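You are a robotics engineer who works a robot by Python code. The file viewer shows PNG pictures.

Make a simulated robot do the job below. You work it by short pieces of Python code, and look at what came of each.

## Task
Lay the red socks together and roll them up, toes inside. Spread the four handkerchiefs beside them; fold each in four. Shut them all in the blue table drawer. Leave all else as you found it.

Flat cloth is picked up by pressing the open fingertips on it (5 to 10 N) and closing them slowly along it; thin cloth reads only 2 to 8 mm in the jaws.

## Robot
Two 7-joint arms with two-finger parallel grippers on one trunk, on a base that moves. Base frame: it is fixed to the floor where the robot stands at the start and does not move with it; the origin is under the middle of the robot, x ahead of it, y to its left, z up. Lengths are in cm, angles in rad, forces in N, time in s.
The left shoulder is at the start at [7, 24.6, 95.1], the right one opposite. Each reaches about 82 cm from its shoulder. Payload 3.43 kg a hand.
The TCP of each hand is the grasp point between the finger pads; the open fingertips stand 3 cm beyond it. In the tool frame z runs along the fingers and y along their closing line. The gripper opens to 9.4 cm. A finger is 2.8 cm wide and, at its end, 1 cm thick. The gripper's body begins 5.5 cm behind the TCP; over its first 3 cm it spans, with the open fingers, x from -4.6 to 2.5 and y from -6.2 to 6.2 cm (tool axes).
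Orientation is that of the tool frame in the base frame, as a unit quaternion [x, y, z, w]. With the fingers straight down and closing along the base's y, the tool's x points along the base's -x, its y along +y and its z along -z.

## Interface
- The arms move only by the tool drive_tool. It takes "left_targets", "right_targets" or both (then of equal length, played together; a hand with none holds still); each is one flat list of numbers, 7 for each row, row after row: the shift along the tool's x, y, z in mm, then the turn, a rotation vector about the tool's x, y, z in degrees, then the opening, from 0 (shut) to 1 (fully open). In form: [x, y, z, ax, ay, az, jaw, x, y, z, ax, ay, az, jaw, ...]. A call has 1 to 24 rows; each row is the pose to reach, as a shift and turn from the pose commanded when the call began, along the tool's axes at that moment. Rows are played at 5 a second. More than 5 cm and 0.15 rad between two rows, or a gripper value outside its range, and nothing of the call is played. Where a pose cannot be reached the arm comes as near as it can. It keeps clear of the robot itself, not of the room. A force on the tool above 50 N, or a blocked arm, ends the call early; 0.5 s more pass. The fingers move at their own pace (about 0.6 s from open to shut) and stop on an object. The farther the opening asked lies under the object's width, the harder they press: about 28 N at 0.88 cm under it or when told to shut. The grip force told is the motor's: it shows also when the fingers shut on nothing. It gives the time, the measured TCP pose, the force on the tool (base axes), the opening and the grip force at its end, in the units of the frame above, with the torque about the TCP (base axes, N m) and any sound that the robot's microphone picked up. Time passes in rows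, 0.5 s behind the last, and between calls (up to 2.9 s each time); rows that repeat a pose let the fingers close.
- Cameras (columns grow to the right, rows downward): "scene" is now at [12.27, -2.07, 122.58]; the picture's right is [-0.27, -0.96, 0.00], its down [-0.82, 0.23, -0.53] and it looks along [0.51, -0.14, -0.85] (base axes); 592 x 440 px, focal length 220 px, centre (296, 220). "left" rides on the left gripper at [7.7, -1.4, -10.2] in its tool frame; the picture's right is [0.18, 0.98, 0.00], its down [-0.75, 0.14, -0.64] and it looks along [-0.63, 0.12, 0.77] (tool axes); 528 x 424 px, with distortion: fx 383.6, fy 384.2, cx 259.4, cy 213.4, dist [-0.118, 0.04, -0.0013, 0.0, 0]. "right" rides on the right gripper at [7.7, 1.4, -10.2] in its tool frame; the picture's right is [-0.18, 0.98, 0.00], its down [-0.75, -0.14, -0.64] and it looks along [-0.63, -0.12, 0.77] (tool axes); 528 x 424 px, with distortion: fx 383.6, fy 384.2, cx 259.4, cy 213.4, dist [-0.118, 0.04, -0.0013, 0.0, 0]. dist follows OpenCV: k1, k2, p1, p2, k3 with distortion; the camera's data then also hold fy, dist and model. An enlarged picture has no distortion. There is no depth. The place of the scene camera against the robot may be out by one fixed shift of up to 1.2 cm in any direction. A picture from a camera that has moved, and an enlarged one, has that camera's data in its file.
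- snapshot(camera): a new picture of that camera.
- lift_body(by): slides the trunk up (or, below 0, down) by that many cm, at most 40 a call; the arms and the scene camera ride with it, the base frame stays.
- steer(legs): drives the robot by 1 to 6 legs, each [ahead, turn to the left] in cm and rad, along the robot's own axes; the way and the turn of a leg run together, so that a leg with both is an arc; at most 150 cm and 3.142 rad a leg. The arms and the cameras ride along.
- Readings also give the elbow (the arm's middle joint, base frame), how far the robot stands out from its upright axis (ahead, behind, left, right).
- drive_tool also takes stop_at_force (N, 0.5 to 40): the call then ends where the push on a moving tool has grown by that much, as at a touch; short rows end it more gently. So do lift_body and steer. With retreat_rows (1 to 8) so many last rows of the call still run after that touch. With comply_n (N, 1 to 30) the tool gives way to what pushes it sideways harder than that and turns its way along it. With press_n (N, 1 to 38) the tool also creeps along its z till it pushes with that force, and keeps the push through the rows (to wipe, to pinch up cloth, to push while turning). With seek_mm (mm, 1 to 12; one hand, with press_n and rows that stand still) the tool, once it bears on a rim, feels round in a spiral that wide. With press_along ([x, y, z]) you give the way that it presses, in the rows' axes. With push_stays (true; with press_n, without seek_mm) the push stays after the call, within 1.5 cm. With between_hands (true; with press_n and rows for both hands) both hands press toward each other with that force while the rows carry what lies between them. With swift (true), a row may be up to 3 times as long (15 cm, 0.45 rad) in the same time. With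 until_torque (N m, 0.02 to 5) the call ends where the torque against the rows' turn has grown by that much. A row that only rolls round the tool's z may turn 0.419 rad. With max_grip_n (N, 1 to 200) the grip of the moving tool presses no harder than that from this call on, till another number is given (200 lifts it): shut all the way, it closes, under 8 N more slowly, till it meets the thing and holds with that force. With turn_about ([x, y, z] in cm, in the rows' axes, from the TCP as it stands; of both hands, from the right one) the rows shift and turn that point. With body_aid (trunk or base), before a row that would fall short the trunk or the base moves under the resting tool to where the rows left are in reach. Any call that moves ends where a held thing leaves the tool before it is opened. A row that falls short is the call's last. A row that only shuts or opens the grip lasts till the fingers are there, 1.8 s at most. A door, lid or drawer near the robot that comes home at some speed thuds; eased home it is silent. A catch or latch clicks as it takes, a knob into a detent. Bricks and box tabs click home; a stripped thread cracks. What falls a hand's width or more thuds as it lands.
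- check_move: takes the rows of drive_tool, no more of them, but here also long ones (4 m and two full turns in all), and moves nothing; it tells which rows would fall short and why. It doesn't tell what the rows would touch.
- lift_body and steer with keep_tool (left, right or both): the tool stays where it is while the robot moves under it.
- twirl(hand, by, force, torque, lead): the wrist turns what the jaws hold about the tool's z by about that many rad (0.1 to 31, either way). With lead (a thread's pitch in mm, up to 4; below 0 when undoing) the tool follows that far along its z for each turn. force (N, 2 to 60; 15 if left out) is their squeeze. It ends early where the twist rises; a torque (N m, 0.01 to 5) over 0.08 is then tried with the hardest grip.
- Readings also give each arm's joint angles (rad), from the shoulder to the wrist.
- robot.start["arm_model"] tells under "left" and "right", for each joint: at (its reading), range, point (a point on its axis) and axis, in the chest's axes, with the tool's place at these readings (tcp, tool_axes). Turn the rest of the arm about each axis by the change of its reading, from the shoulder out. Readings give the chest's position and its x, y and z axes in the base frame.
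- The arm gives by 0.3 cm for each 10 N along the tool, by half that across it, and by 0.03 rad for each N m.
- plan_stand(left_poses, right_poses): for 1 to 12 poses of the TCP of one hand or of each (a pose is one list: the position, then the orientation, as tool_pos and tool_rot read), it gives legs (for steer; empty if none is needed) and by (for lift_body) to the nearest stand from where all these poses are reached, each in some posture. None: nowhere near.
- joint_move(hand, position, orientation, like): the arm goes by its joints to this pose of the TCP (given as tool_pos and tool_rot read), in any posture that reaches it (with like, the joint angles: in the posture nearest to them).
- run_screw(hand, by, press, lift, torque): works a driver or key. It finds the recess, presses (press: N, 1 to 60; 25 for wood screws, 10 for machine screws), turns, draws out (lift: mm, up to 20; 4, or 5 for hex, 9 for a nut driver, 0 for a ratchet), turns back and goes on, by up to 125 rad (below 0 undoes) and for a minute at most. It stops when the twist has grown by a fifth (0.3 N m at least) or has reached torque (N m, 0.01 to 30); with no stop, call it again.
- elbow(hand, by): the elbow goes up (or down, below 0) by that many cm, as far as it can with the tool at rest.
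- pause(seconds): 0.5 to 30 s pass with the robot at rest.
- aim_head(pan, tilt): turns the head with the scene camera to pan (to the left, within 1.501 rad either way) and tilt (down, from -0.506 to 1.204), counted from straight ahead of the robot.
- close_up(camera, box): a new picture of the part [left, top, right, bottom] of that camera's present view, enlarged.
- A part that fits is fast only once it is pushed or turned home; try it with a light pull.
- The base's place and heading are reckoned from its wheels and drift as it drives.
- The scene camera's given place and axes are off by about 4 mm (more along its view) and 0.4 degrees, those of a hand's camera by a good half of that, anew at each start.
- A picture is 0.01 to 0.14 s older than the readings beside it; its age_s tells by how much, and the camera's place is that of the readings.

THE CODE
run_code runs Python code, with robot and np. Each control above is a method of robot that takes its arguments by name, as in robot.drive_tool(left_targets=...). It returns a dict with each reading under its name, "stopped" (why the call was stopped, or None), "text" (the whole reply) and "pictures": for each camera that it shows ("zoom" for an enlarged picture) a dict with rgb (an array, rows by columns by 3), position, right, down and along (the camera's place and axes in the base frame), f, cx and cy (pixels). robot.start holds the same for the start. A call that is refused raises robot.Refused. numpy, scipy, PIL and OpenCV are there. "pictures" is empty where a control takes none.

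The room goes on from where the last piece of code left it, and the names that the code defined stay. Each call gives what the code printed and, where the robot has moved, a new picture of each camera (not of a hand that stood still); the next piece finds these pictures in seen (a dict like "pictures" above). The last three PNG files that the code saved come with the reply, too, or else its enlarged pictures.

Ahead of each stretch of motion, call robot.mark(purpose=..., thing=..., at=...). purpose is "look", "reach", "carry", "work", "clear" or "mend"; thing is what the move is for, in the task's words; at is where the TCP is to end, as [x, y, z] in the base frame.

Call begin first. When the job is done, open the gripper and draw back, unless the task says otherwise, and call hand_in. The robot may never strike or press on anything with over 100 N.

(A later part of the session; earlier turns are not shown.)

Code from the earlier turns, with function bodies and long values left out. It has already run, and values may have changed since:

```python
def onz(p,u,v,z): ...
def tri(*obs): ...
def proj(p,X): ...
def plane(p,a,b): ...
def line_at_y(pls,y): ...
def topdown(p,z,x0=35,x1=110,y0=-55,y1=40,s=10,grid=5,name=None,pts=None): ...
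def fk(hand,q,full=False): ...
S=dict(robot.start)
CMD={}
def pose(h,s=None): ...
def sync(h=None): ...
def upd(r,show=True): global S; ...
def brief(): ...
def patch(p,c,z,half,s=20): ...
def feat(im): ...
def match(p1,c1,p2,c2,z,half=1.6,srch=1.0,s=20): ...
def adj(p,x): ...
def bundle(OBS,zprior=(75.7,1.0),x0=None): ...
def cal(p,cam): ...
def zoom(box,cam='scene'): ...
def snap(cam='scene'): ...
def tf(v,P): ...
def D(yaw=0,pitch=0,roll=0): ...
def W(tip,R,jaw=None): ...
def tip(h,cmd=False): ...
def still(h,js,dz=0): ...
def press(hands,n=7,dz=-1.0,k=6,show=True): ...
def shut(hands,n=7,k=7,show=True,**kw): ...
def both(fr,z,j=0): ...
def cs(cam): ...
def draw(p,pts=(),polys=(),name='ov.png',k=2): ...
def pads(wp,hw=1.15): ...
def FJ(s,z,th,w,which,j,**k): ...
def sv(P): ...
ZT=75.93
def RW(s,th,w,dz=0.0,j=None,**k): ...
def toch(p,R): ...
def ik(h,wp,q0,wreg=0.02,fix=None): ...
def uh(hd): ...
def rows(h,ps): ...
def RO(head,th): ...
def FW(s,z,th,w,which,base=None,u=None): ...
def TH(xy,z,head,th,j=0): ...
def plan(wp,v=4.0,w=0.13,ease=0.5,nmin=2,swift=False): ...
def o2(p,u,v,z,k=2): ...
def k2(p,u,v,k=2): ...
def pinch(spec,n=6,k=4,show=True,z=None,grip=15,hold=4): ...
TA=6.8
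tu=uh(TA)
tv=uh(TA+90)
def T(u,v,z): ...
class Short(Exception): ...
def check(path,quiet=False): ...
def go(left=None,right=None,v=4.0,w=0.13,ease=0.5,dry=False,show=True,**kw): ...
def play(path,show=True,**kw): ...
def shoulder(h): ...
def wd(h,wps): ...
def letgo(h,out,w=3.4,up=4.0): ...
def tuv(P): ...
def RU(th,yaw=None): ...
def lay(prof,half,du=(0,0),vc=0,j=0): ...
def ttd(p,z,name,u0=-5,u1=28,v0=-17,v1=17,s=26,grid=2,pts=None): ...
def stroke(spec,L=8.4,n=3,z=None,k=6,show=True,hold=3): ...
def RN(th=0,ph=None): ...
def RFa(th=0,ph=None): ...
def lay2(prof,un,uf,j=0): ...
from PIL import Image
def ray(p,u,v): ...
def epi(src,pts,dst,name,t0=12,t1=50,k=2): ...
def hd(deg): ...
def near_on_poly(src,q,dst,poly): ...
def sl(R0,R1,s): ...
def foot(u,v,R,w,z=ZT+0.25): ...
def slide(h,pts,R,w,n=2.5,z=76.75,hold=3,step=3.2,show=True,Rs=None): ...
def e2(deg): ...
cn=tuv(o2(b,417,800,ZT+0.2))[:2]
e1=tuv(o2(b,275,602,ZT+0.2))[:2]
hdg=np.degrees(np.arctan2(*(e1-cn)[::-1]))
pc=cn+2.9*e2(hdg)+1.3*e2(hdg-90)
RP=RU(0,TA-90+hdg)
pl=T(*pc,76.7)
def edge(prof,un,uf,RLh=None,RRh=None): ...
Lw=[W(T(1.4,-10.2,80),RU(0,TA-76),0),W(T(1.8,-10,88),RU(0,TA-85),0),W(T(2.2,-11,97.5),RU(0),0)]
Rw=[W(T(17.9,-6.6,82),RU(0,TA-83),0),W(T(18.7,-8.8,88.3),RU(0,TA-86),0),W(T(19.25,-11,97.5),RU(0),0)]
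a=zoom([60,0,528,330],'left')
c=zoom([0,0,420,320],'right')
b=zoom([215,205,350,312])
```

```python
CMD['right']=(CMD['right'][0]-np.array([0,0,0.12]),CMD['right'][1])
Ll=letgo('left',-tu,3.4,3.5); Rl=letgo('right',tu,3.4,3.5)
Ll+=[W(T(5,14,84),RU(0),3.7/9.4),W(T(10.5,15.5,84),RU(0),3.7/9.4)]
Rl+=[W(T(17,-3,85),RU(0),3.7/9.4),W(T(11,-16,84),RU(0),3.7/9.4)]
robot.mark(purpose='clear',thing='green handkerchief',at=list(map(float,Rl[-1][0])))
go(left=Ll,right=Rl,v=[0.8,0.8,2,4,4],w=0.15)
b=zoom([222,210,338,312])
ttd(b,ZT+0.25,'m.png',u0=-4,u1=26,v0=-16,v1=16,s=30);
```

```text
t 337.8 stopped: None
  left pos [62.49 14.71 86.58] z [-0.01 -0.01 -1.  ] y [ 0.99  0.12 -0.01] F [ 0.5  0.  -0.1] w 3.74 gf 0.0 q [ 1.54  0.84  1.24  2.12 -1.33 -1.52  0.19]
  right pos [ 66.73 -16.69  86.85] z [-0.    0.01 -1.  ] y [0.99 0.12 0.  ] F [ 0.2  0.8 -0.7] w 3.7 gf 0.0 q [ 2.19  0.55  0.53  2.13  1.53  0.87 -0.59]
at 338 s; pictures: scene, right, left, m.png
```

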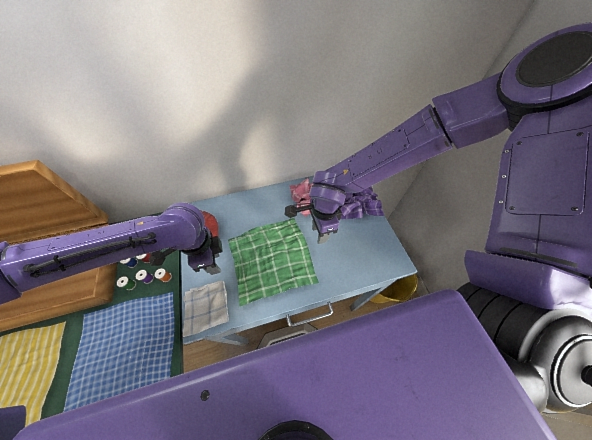

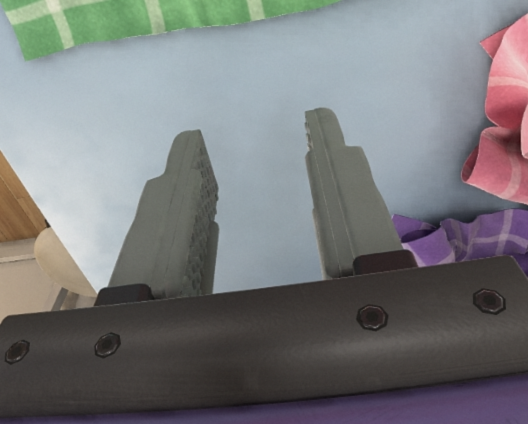

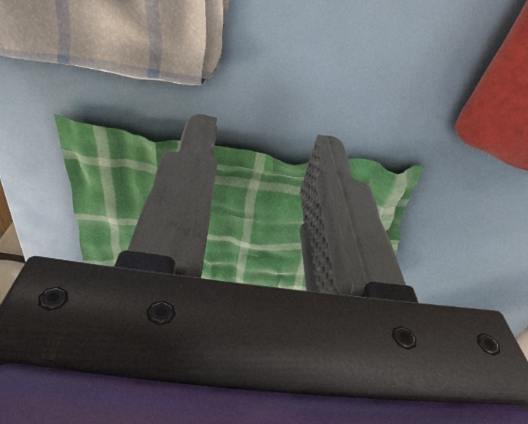

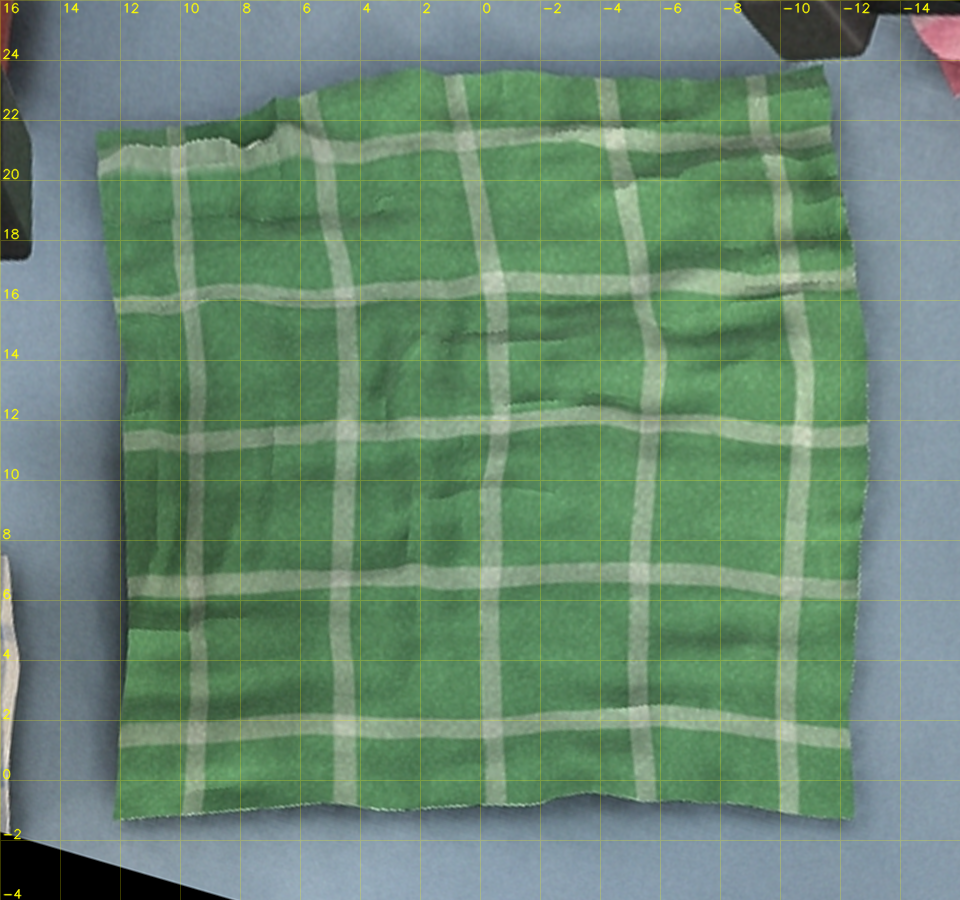

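```python
pl=T(11.5,10.55,76.7); pr=T(11.65,-11.55,76.7)
Lw=[W(pl+[0,0,2.5],RU(0),3.7/9.4),W(pl,RU(0),3.7/9.4)]
Rw=[W(pr+[0,0,2.5],RU(0),3.7/9.4),W(pr,RU(0),3.7/9.4)]
robot.mark(purpose='reach',thing='green handkerchief',at=list(map(float,Lw[-1][0])))
go(left=Lw,right=Rw,v=[3.5,1.5],w=0.15,show=False)
pinch({'left':(pl,RU(0),3.7,(0,0)),'right':(pr,RU(0),3.7,(0,0))},n=8,k=5)
def widths(): return S['left_grip_width'],S['right_grip_width']
print(widths())
if min(widths())>0.12:
    robot.mark(purpose='work',thing='green handkerchief',at=list(map(float,T(18,10.5,92))))
    go(**lay([(11.7,79.5),(13.5,85.5),(18,89)],11.0,vc=-0.5),v=[2,3,3])
    a=zoom([190,20,330,150],'left')
    Image.fromarray(a['rgb']).resize((1056,850),Image.LANCZOS).save('a.png')
b=zoom([225,185,335,275])
Image.fromarray(b['rgb']).resize((1184,880),Image.LANCZOS).save('b.png')
```

```text
t 343.2 stopped: None
  left pos [64.02  9.86 79.05] z [ 0. -0. -1.] y [0.99 0.12 0.  ] F [1.  1.6 9.4] w 0.22 gf 14.7 q [ 1.41  0.59  1.19  1.9  -1.48 -1.38  0.21]
  right pos [ 66.79 -12.14  79.04] z [ 0.  0. -1.] y [0.99 0.12 0.  ] F [-1.5 -1.1  9.1] w 0.22 gf 14.3 q [ 1.92  0.35  0.59  1.94  1.43  0.77 -0.39]
(0.22, 0.22)
t 345.2 stopped: None
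  left pos [70.73 10.62 91.65] z [-0. -0. -1.] y [ 0.99  0.13 -0.  ] F [0.6 0.2 0.1] w 0.22 gf 14.3 q [ 1.64  0.59  1.32  1.8  -1.08 -1.61  0.12]
  right pos [ 73.39 -11.34  91.64] z [-0.  0. -1.] y [0.99 0.12 0.  ] F [-0.5  1.3 -1.2] w 0.22 gf 14.9 q [ 2.14  0.45  0.72  1.86  1.7   1.08 -0.83]
at 347 s; pictures: scene, right, left, a.png, b.png
```

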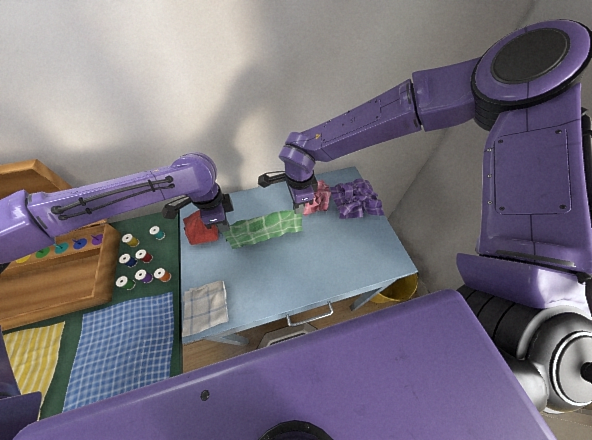

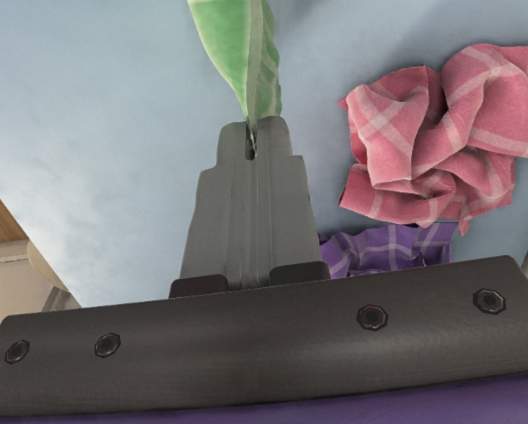

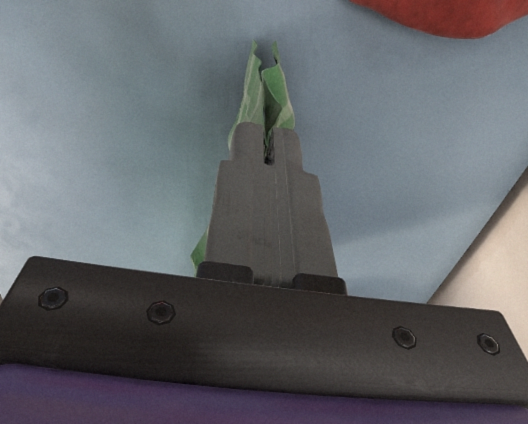

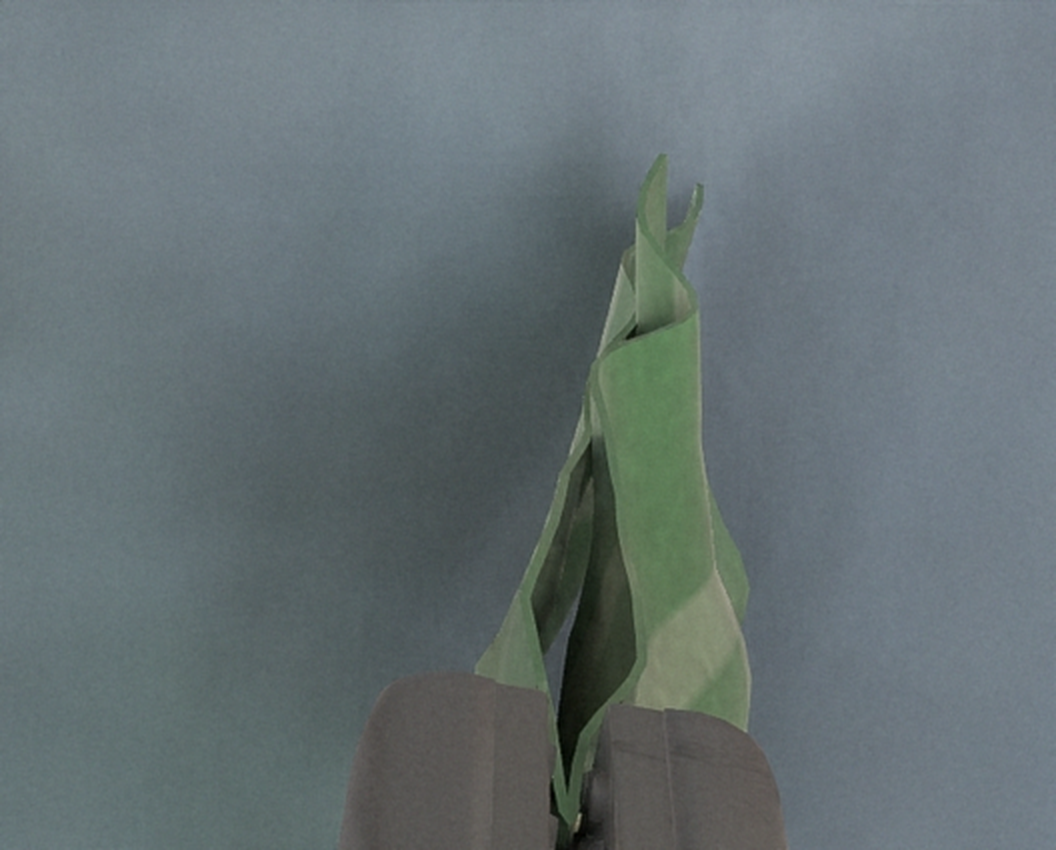

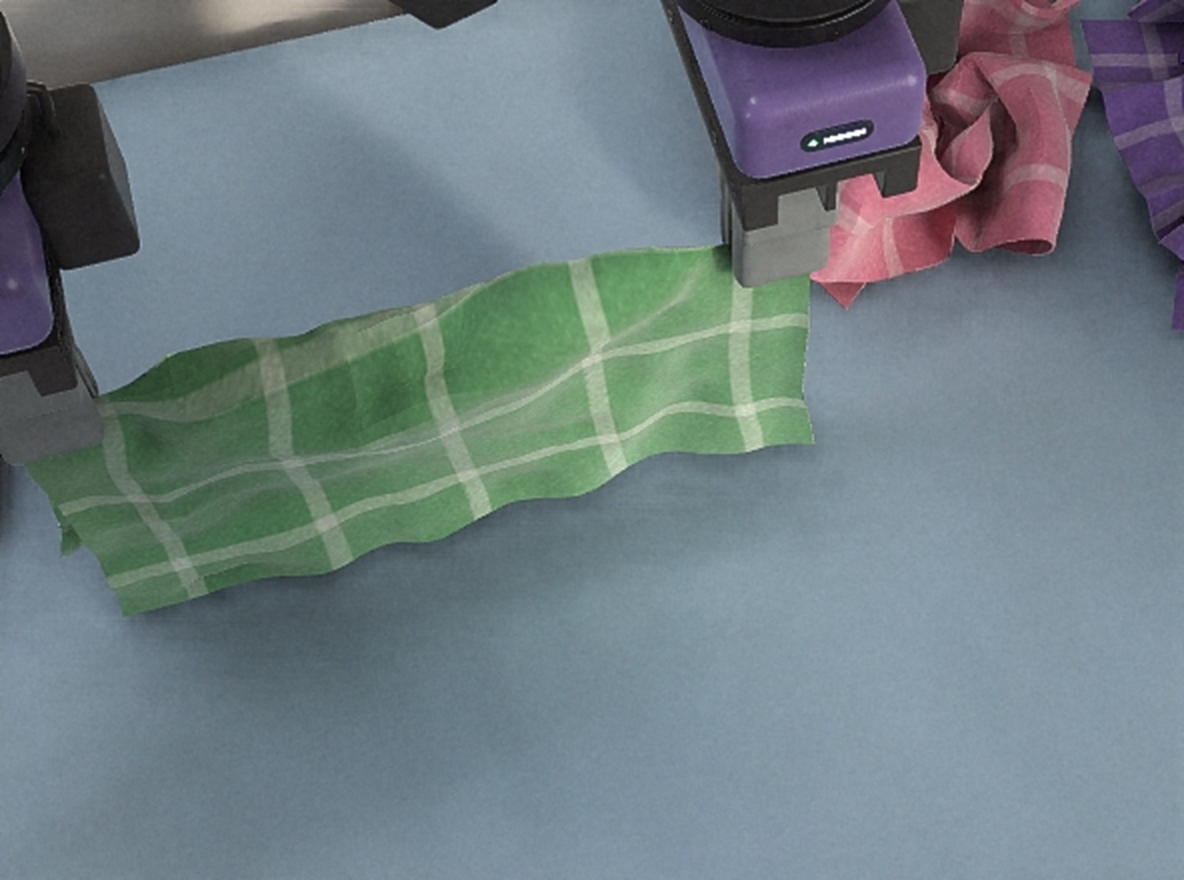

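```python
def lay_fold1(thing,half,vc):
    robot.mark(purpose='work',thing=thing,at=list(map(float,T(3.6,vc+half,79.5))))
    go(**lay([(16.3,86.7,-2),(12.6,84.5,-6),(8,80.6,-13),(5,77.9,-20),(3.6,76.75,-24)],half,vc=vc),v=[3,3,3,2.5,1.5],show=False)
    rel=lay([(3.3,77.1,-22,2.0),(2.2,77.7,-18,3.6),(2.0,81,-8,3.6)],half,vc=vc)
    rel['left']+=[W(T(3,12,87),D(TA-50),3.7/9.4)]
    rel['right']+=[W(T(9,-15,87),D(TA-130),3.7/9.4)]
    robot.mark(purpose='clear',thing=thing,at=list(map(float,rel['left'][-1][0])))
    go(**rel,v=[1,1,2.5,4],w=0.15)
lay_fold1('green handkerchief',11.0,-0.5)
b=zoom([228,232,338,312])
ttd(b,ZT+0.5,'m.png',u0=-1,u1=19,v0=-16,v1=15,s=32);
b3=zoom([256,236,296,262])
ttd(b3,ZT+0.3,'m2.png',u0=10,u1=18,v0=-7,v1=6,s=80,grid=1);
```

```text
t 351.8 stopped: None
  left pos [55.68 10.28 89.73] z [-0.01  0.   -1.  ] y [ 0.68  0.73 -0.  ] F [0.9 0.  0.3] w 3.63 gf 0.0 q [ 1.68  0.76  1.19  2.34 -1.27 -1.54  1.18]
  right pos [ 64.86 -15.89  89.65] z [-0.01  0.01 -1.  ] y [ 0.84 -0.54 -0.01] F [-0.1  1.6 -1. ] w 3.59 gf 0.0 q [2.24 0.63 0.6  2.22 1.49 0.99 0.11]
at 352 s; pictures: scene, right, left, m.png, m2.png
```

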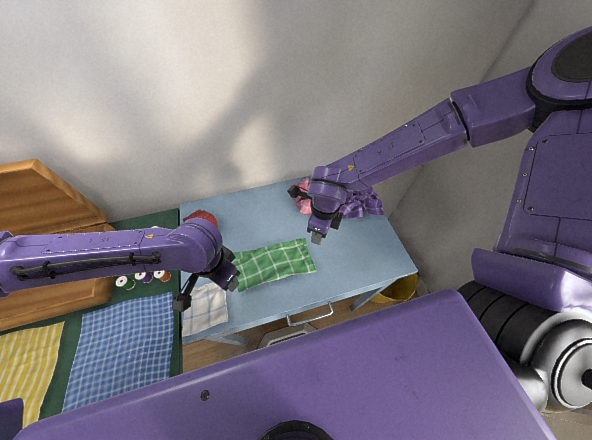

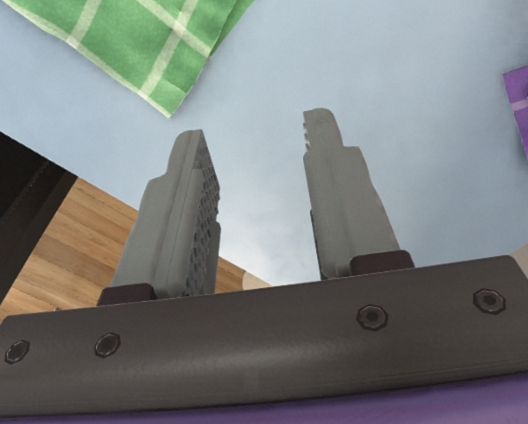

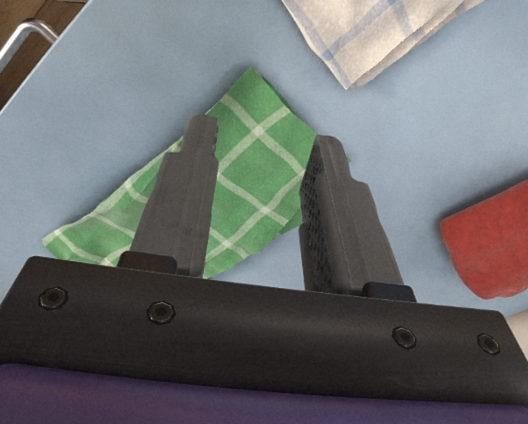

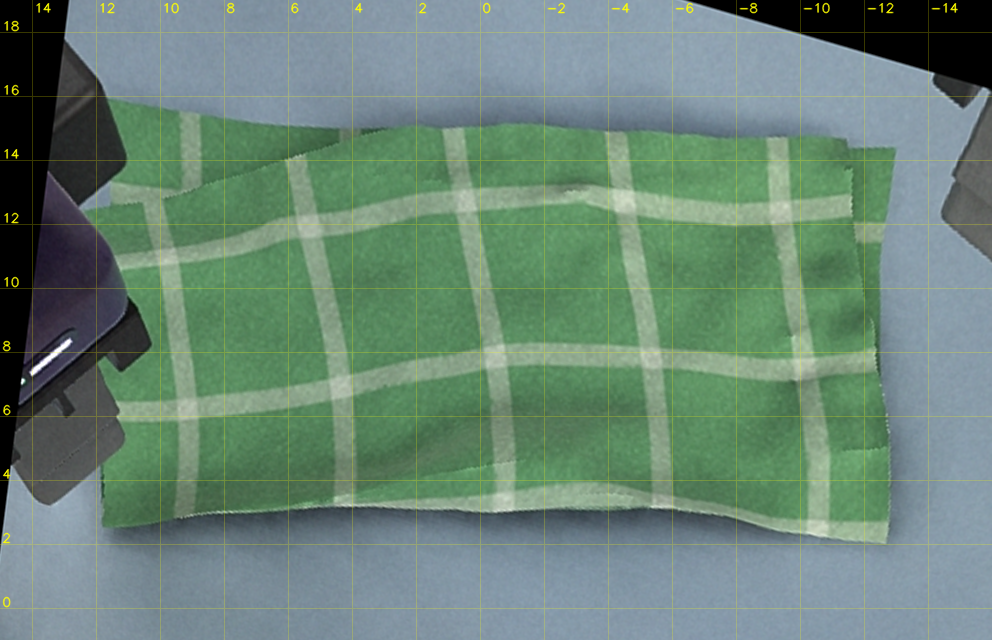

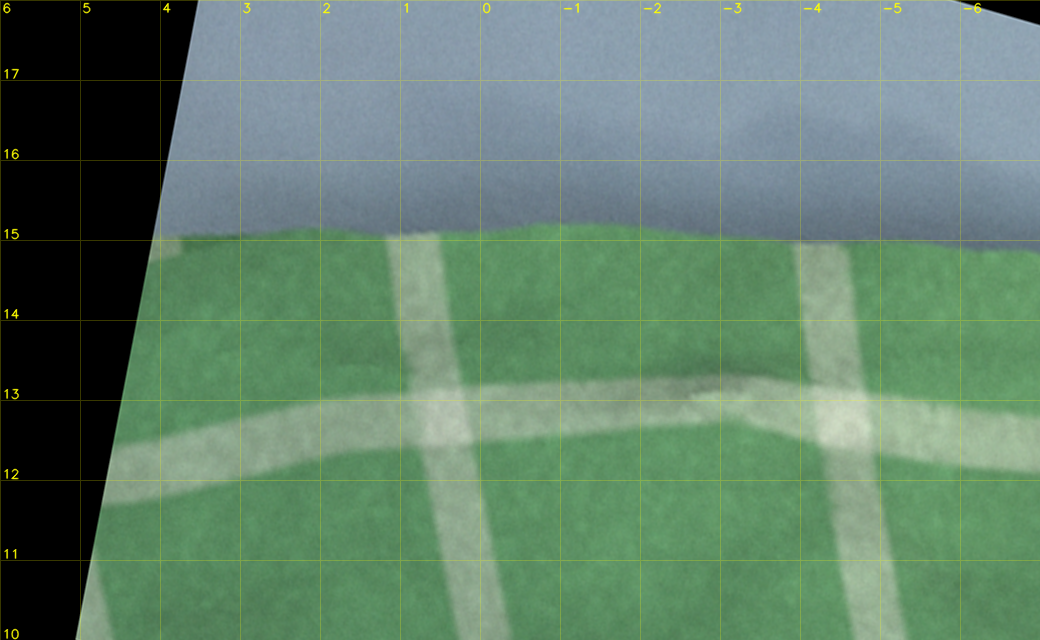

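```python
Lw=[W(T(8,10.5,84),D(TA-15),3.2/9.4),W(T(11.3,9.3,80.3),D(TA+12),3.2/9.4)]
Rw=[W(T(12,-11,84),D(TA-160),3.2/9.4),W(T(13.2,-8.6,80.3),D(TA-180),3.2/9.4)]
robot.mark(purpose='mend',thing='green handkerchief',at=list(map(float,Lw[-1][0])))
go(left=Lw,right=Rw,v=[4,3],w=0.15)
a=zoom([100,40,440,290],'left'); c=zoom([0,0,440,290],'right')
Image.fromarray(a['rgb']).resize((1056,850),Image.LANCZOS).save('a.png'); Image.fromarray(c['rgb']).resize((1056,850),Image.LANCZOS).save('c.png')
b2=zoom([228,232,338,312])
ttd(b2,ZT+0.5,'m.png',u0=-1,u1=19,v0=-16,v1=15,s=32);
```

```text
t 354.3 stopped: None
  left pos [64.15  8.58 82.95] z [-0.01 -0.   -1.  ] y [-0.33  0.95  0.  ] F [0.7 0.1 0.1] w 3.33 gf 0.0 q [ 1.56  0.56  1.14  1.94 -1.35 -1.38  2.03]
  right pos [68.22 -9.07 82.95] z [-0.    0.01 -1.  ] y [ 0.13 -0.99 -0.01] F [-0.4  0.4 -0.5] w 3.29 gf 0.0 q [1.93 0.37 0.72 1.91 1.48 0.93 1.07]
at 354 s; pictures: scene, right, left, a.png, c.png, m.png
```

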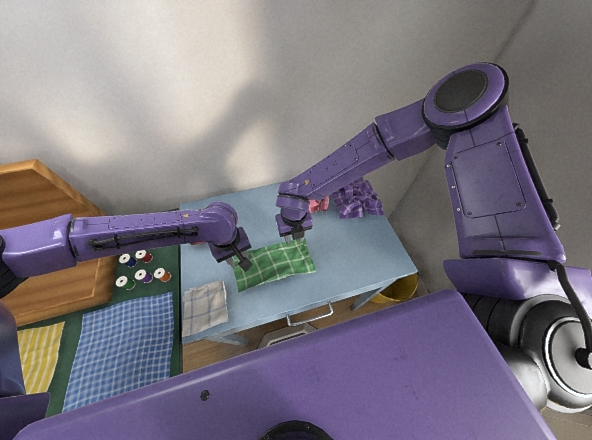

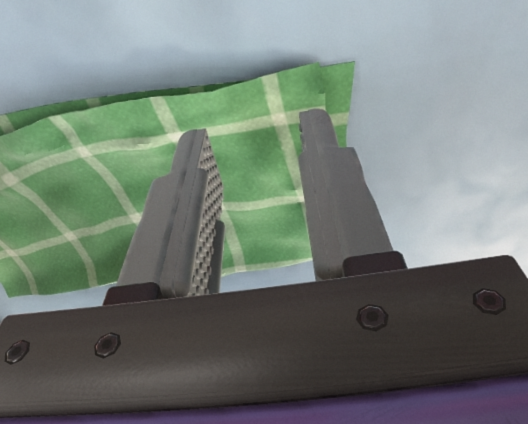

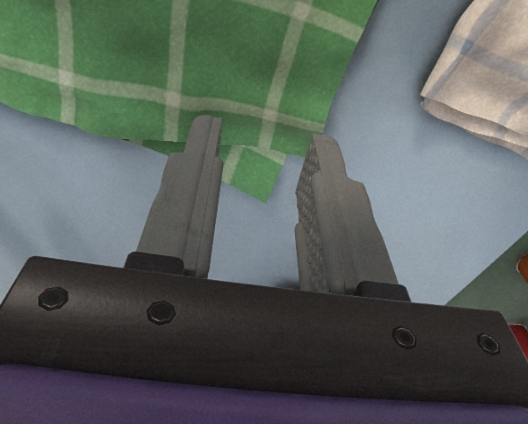

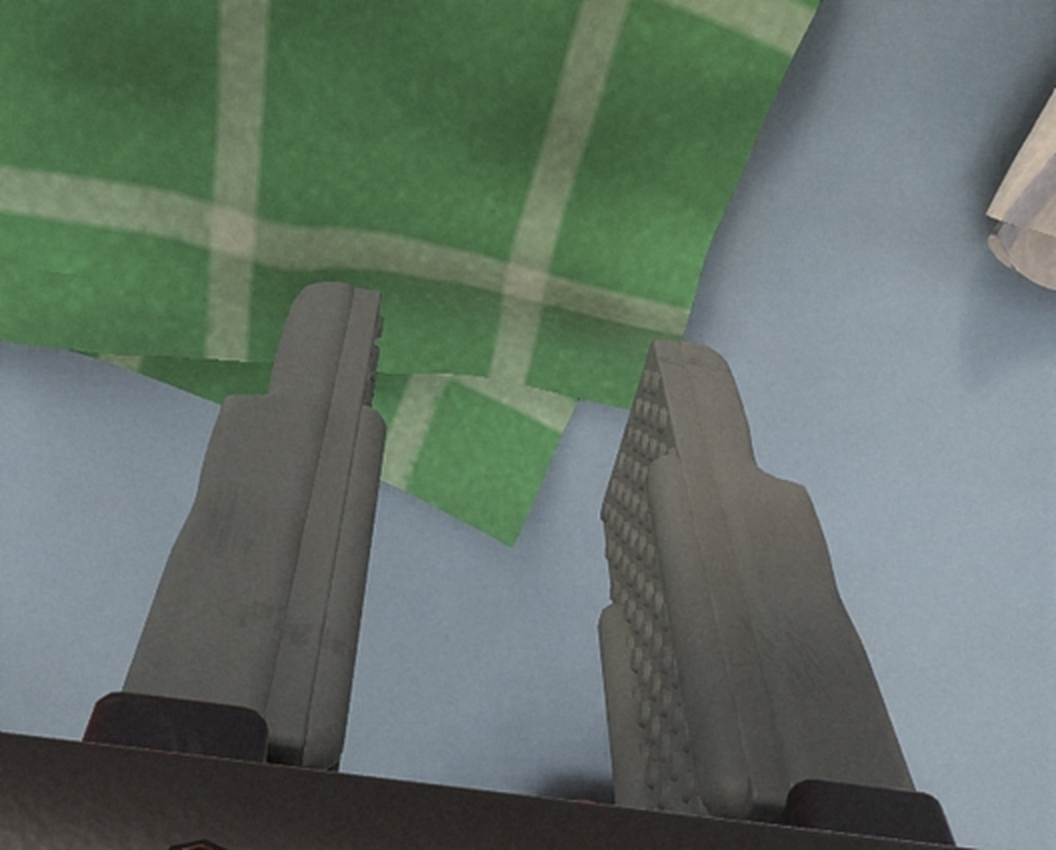

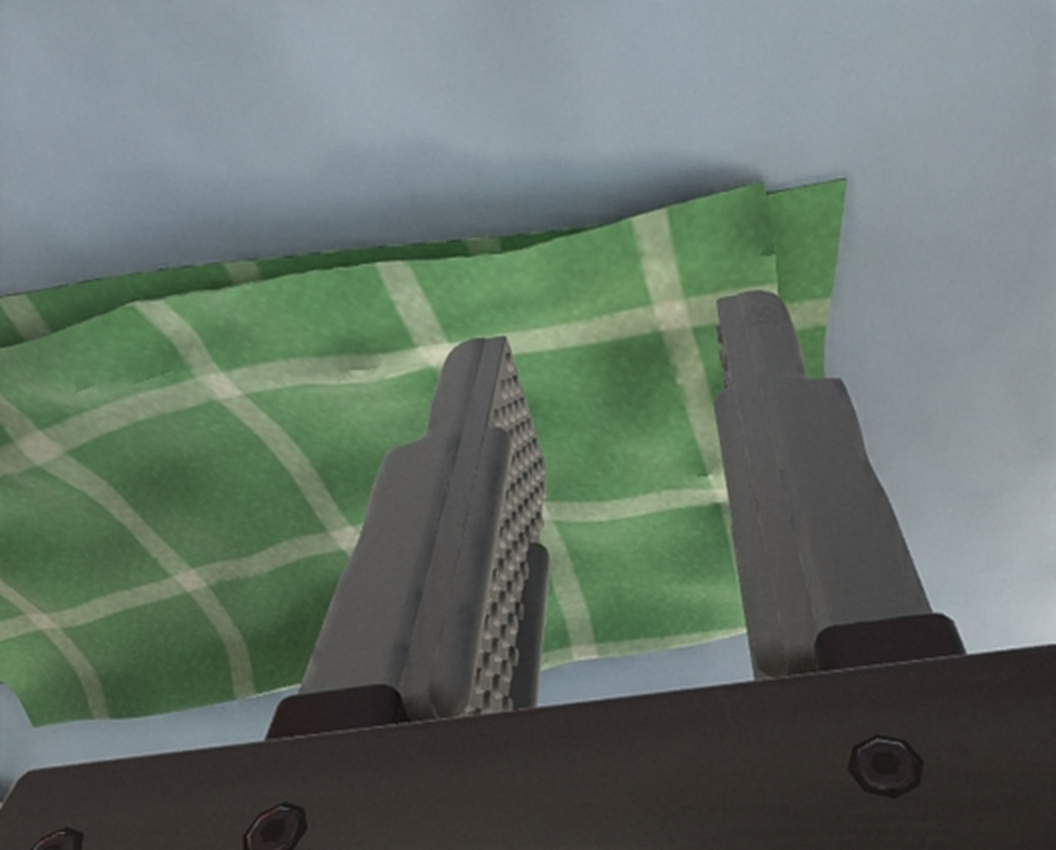

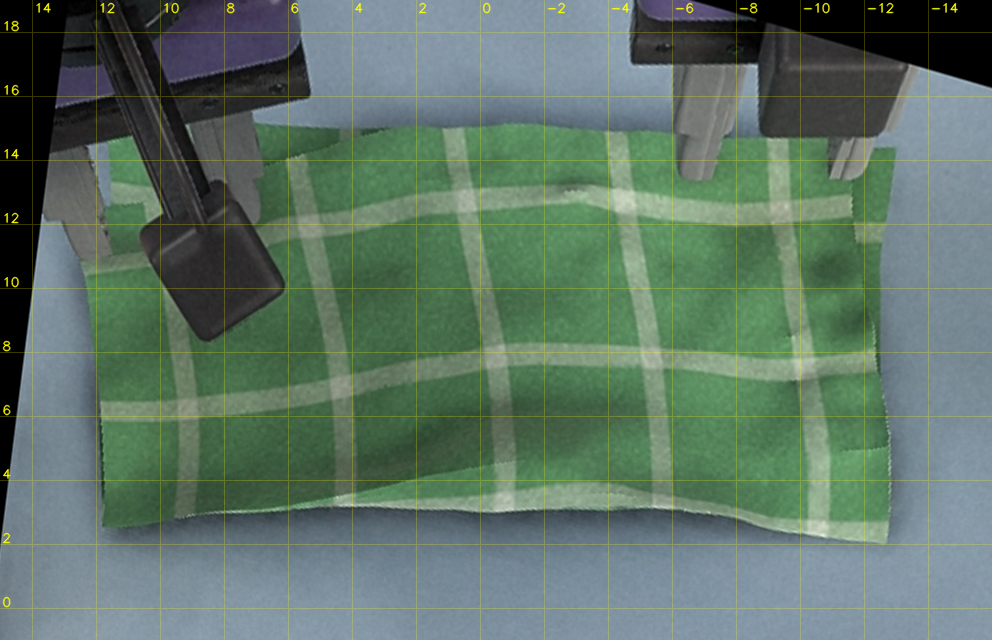

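```python
def sc_px(p,u,v,z):
    uv=proj(p,T(u,v,z)); return (p,float(uv[0]),float(uv[1]))
zm=ZT+0.5
for k,(uv_,pic,q) in {'topR':((14.7,-11.4),c,(765,182)),'t5':((14.75,-9.25),c,(650,210)),'t4':((14.9,-4.2),c,(395,263)),'t3':((15.02,0.85),c,(148,301)),'lowR':((14.4,-12.95),c,(846,178)),'t2':((14.15,5.75),a,(228,360)),'t1':((12.8,10.25),a,(510,382)),'lowL':((15.9,11.6),a,(513,546))}.items():
    P,res=tri(sc_px(b,*uv_,zm),k2(pic,*q)); print(k,res,np.round(tuv(P),2))
for q in [(485,238),(243,261),(15,294)]: print('low',np.round(tuv(o2(c,*q,ZT+0.15)),2))
for q in [(513,546),(395,486),(118,366)]: print('low',np.round(tuv(o2(a,*q,ZT+0.15)),2))
for q in [(630,409),(684,337),(700,280)]: print('topL',np.round(tuv(o2(a,*q,ZT+0.35)),2))
```

```text
topR [0.05, 0.05] [ 14.94 -11.53  75.92]
t5 [0.0, 0.0] [14.87 -9.29 76.17]
t4 [0.05, 0.05] [14.85 -4.15 76.59]
t3 [0.16, 0.16] [14.97  0.96 76.78]
lowR [0.05, 0.05] [ 14.69 -13.12  75.81]
t2 [0.1, 0.1] [14.11  5.8  76.67]
t1 [0.02, 0.02] [12.35 10.07 77.49]
lowL [0.0, 0.0] [15.47 11.45 77.31]
low [14.86 -5.9  76.08]
low [15.26 -0.83 76.08]
low [15.43  4.3  76.08]
low [16.34 11.85 76.08]
low [15.9   9.32 76.08]
low [15.38  4.19 76.08]
topL [12.69 12.45 76.28]
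topL [11.13 12.64 76.28]
topL [10.16 12.39 76.28]
at 354 s; pictures: none, as the robot has not moved
```

```python
RL=D(TA+12); RR=D(TA-180)
pl=T(11.65,9.55,76.9); pr=T(13.5,-8.7,76.9)
robot.mark(purpose='mend',thing='green handkerchief',at=list(map(float,pl+[0,0,2.3])))
go(left=[W(pl,RL,3.2/9.4)],right=[W(pr,RR,3.2/9.4)],v=1.8,show=False)
pinch({'left':(pl,RL,3.2,hd(-78)[:2]*1.5),'right':(pr,RR,3.2,tv[:2]*1.5)},n=7,k=5,z=ZT+0.4)
a=zoom([100,40,440,290],'left'); c=zoom([60,20,440,290],'right')
Image.fromarray(a['rgb']).resize((1056,850),Image.LANCZOS).save('a.png'); Image.fromarray(c['rgb']).resize((1056,850),Image.LANCZOS).save('c.png')
b2=zoom([228,232,338,312])
ttd(b2,ZT+0.5,'m.png',u0=-1,u1=19,v0=-16,v1=15,s=32);
```

```text
t 358.5 stopped: None
  left pos [64.93  7.49 79.13] z [-0.  0. -1.] y [-0.32  0.95  0.  ] F [0.5 2.5 7.6] w 0.18 gf 14.3 q [ 1.5   0.47  1.09  1.83 -1.41 -1.3   2.  ]
  right pos [68.3  -7.62 79.1 ] z [ 0.    0.01 -1.  ] y [ 0.12 -0.99 -0.01] F [ 0.4 -1.4  8.7] w 0.18 gf 14.8 q [1.82 0.3  0.72 1.81 1.43 0.89 1.12]
at 358 s; pictures: scene, right, left, a.png, c.png, m.png
```

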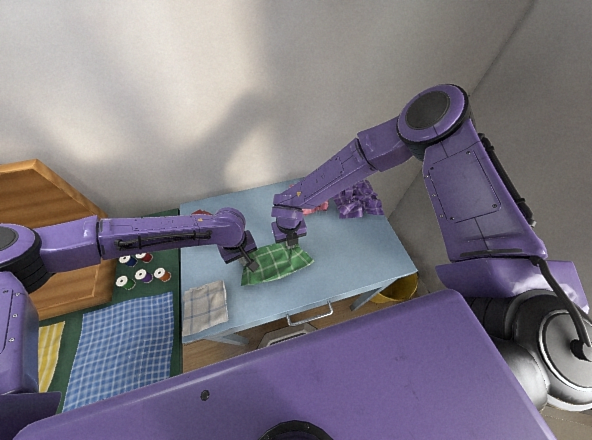

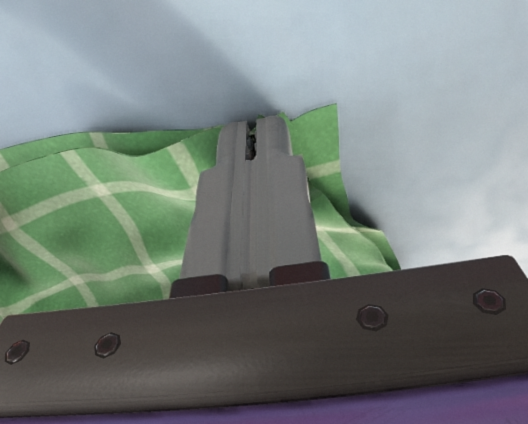

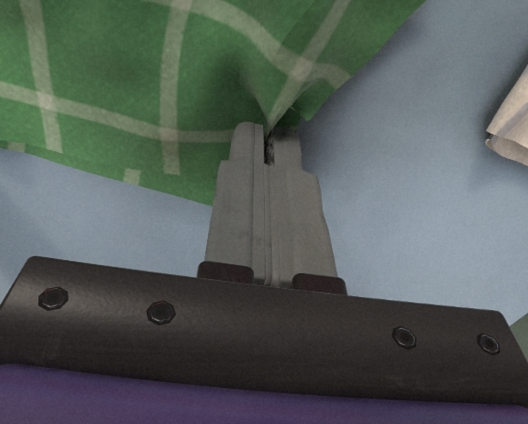

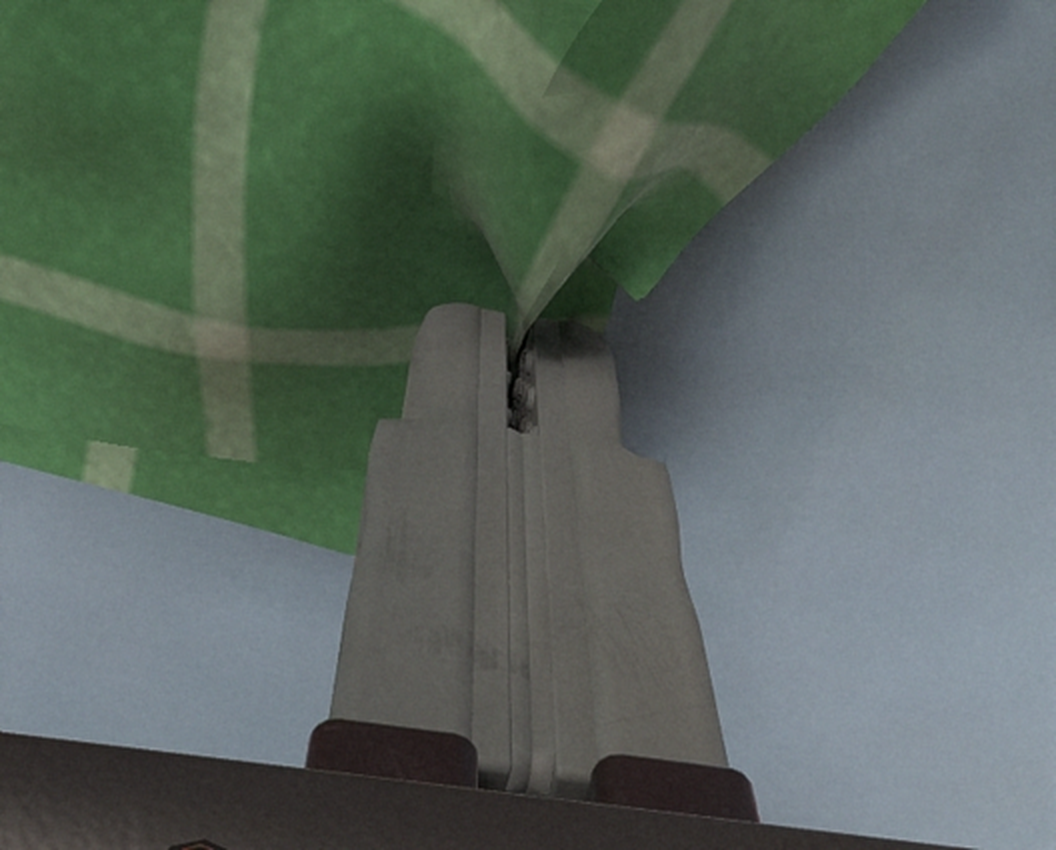

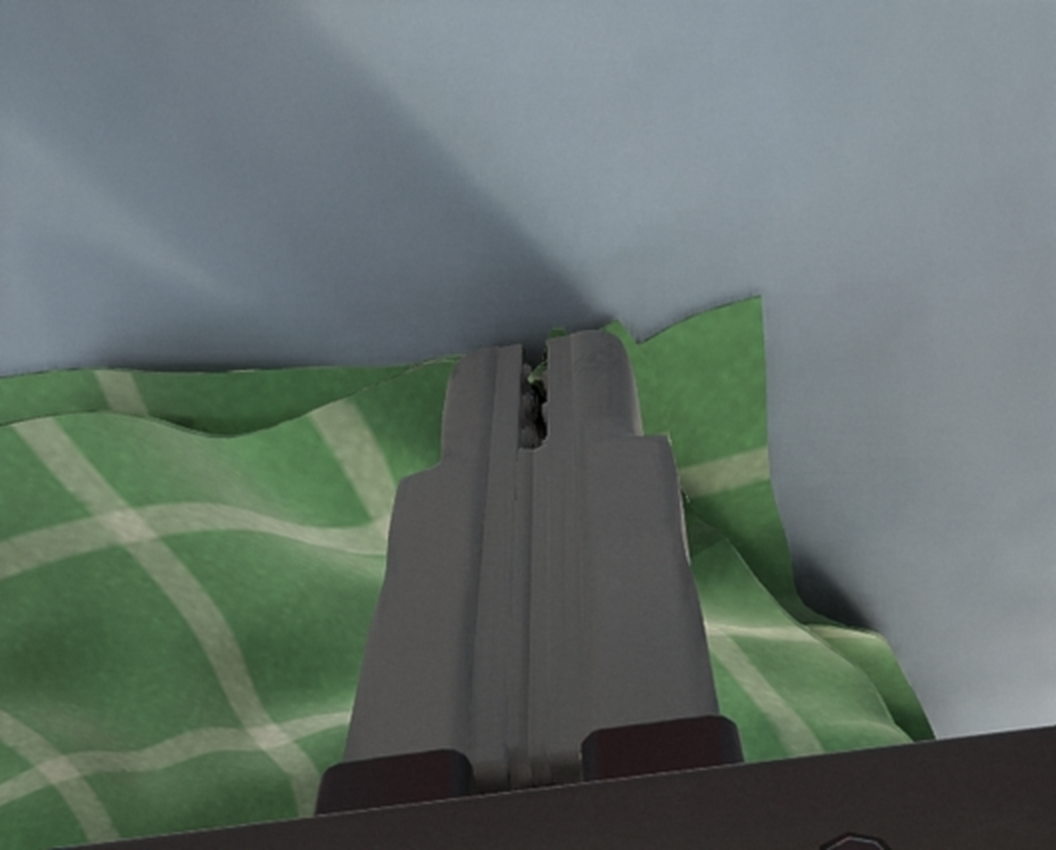

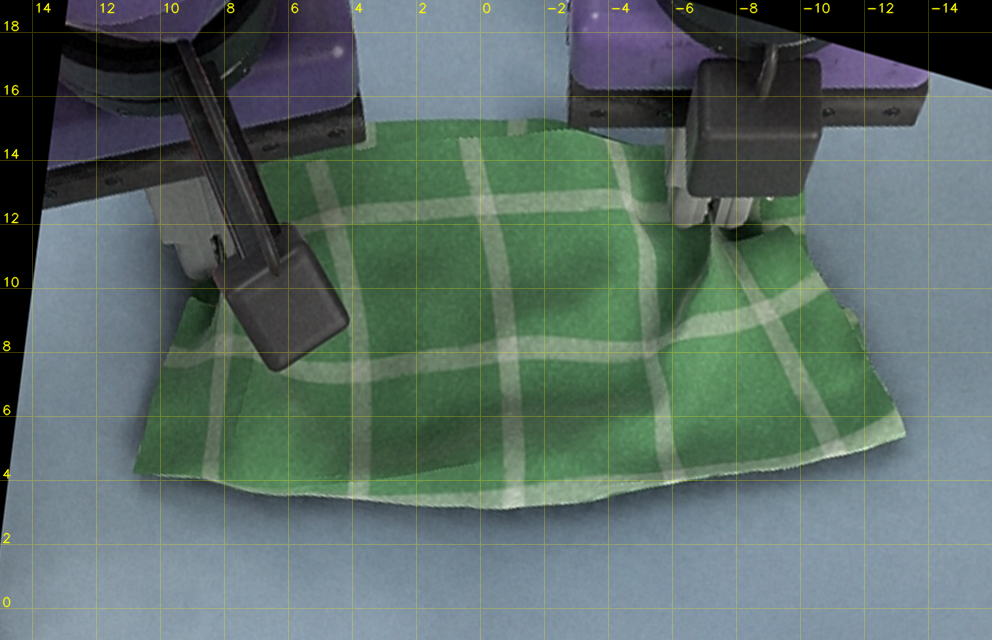

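```python
Lw=[W(T(11.6,7.7,79.6),D(TA+6),0)]; Rw=[W(T(11.6,-7.8,79.6),D(TA-180),0)]
robot.mark(purpose='mend',thing='green handkerchief',at=list(map(float,Lw[-1][0])))
go(left=Lw,right=Rw,v=1.3)
a=zoom([60,40,440,290],'left'); c=zoom([60,20,440,290],'right')
Image.fromarray(a['rgb']).resize((1056,850),Image.LANCZOS).save('a.png'); Image.fromarray(c['rgb']).resize((1056,850),Image.LANCZOS).save('c.png')
b2=zoom([228,232,338,312])
ttd(b2,ZT+0.2,'m.png',u0=-1,u1=19,v0=-16,v1=15,s=32);
```

```text
t 360.0 stopped: None
  left pos [64.67  7.01 82.33] z [-0.01 -0.   -1.  ] y [-0.22  0.97  0.  ] F [ 1.   0.4 -0.2] w 0.18 gf 13.6 q [ 1.56  0.49  1.13  1.89 -1.35 -1.36  1.93]
  right pos [66.49 -8.31 82.27] z [-0.01  0.   -1.  ] y [ 0.12 -0.99 -0.  ] F [-0.1  1.8 -1.4] w 0.18 gf 14.1 q [1.92 0.35 0.73 1.94 1.44 0.93 1.15]
at 360 s; pictures: scene, right, left, a.png, c.png, m.png
```

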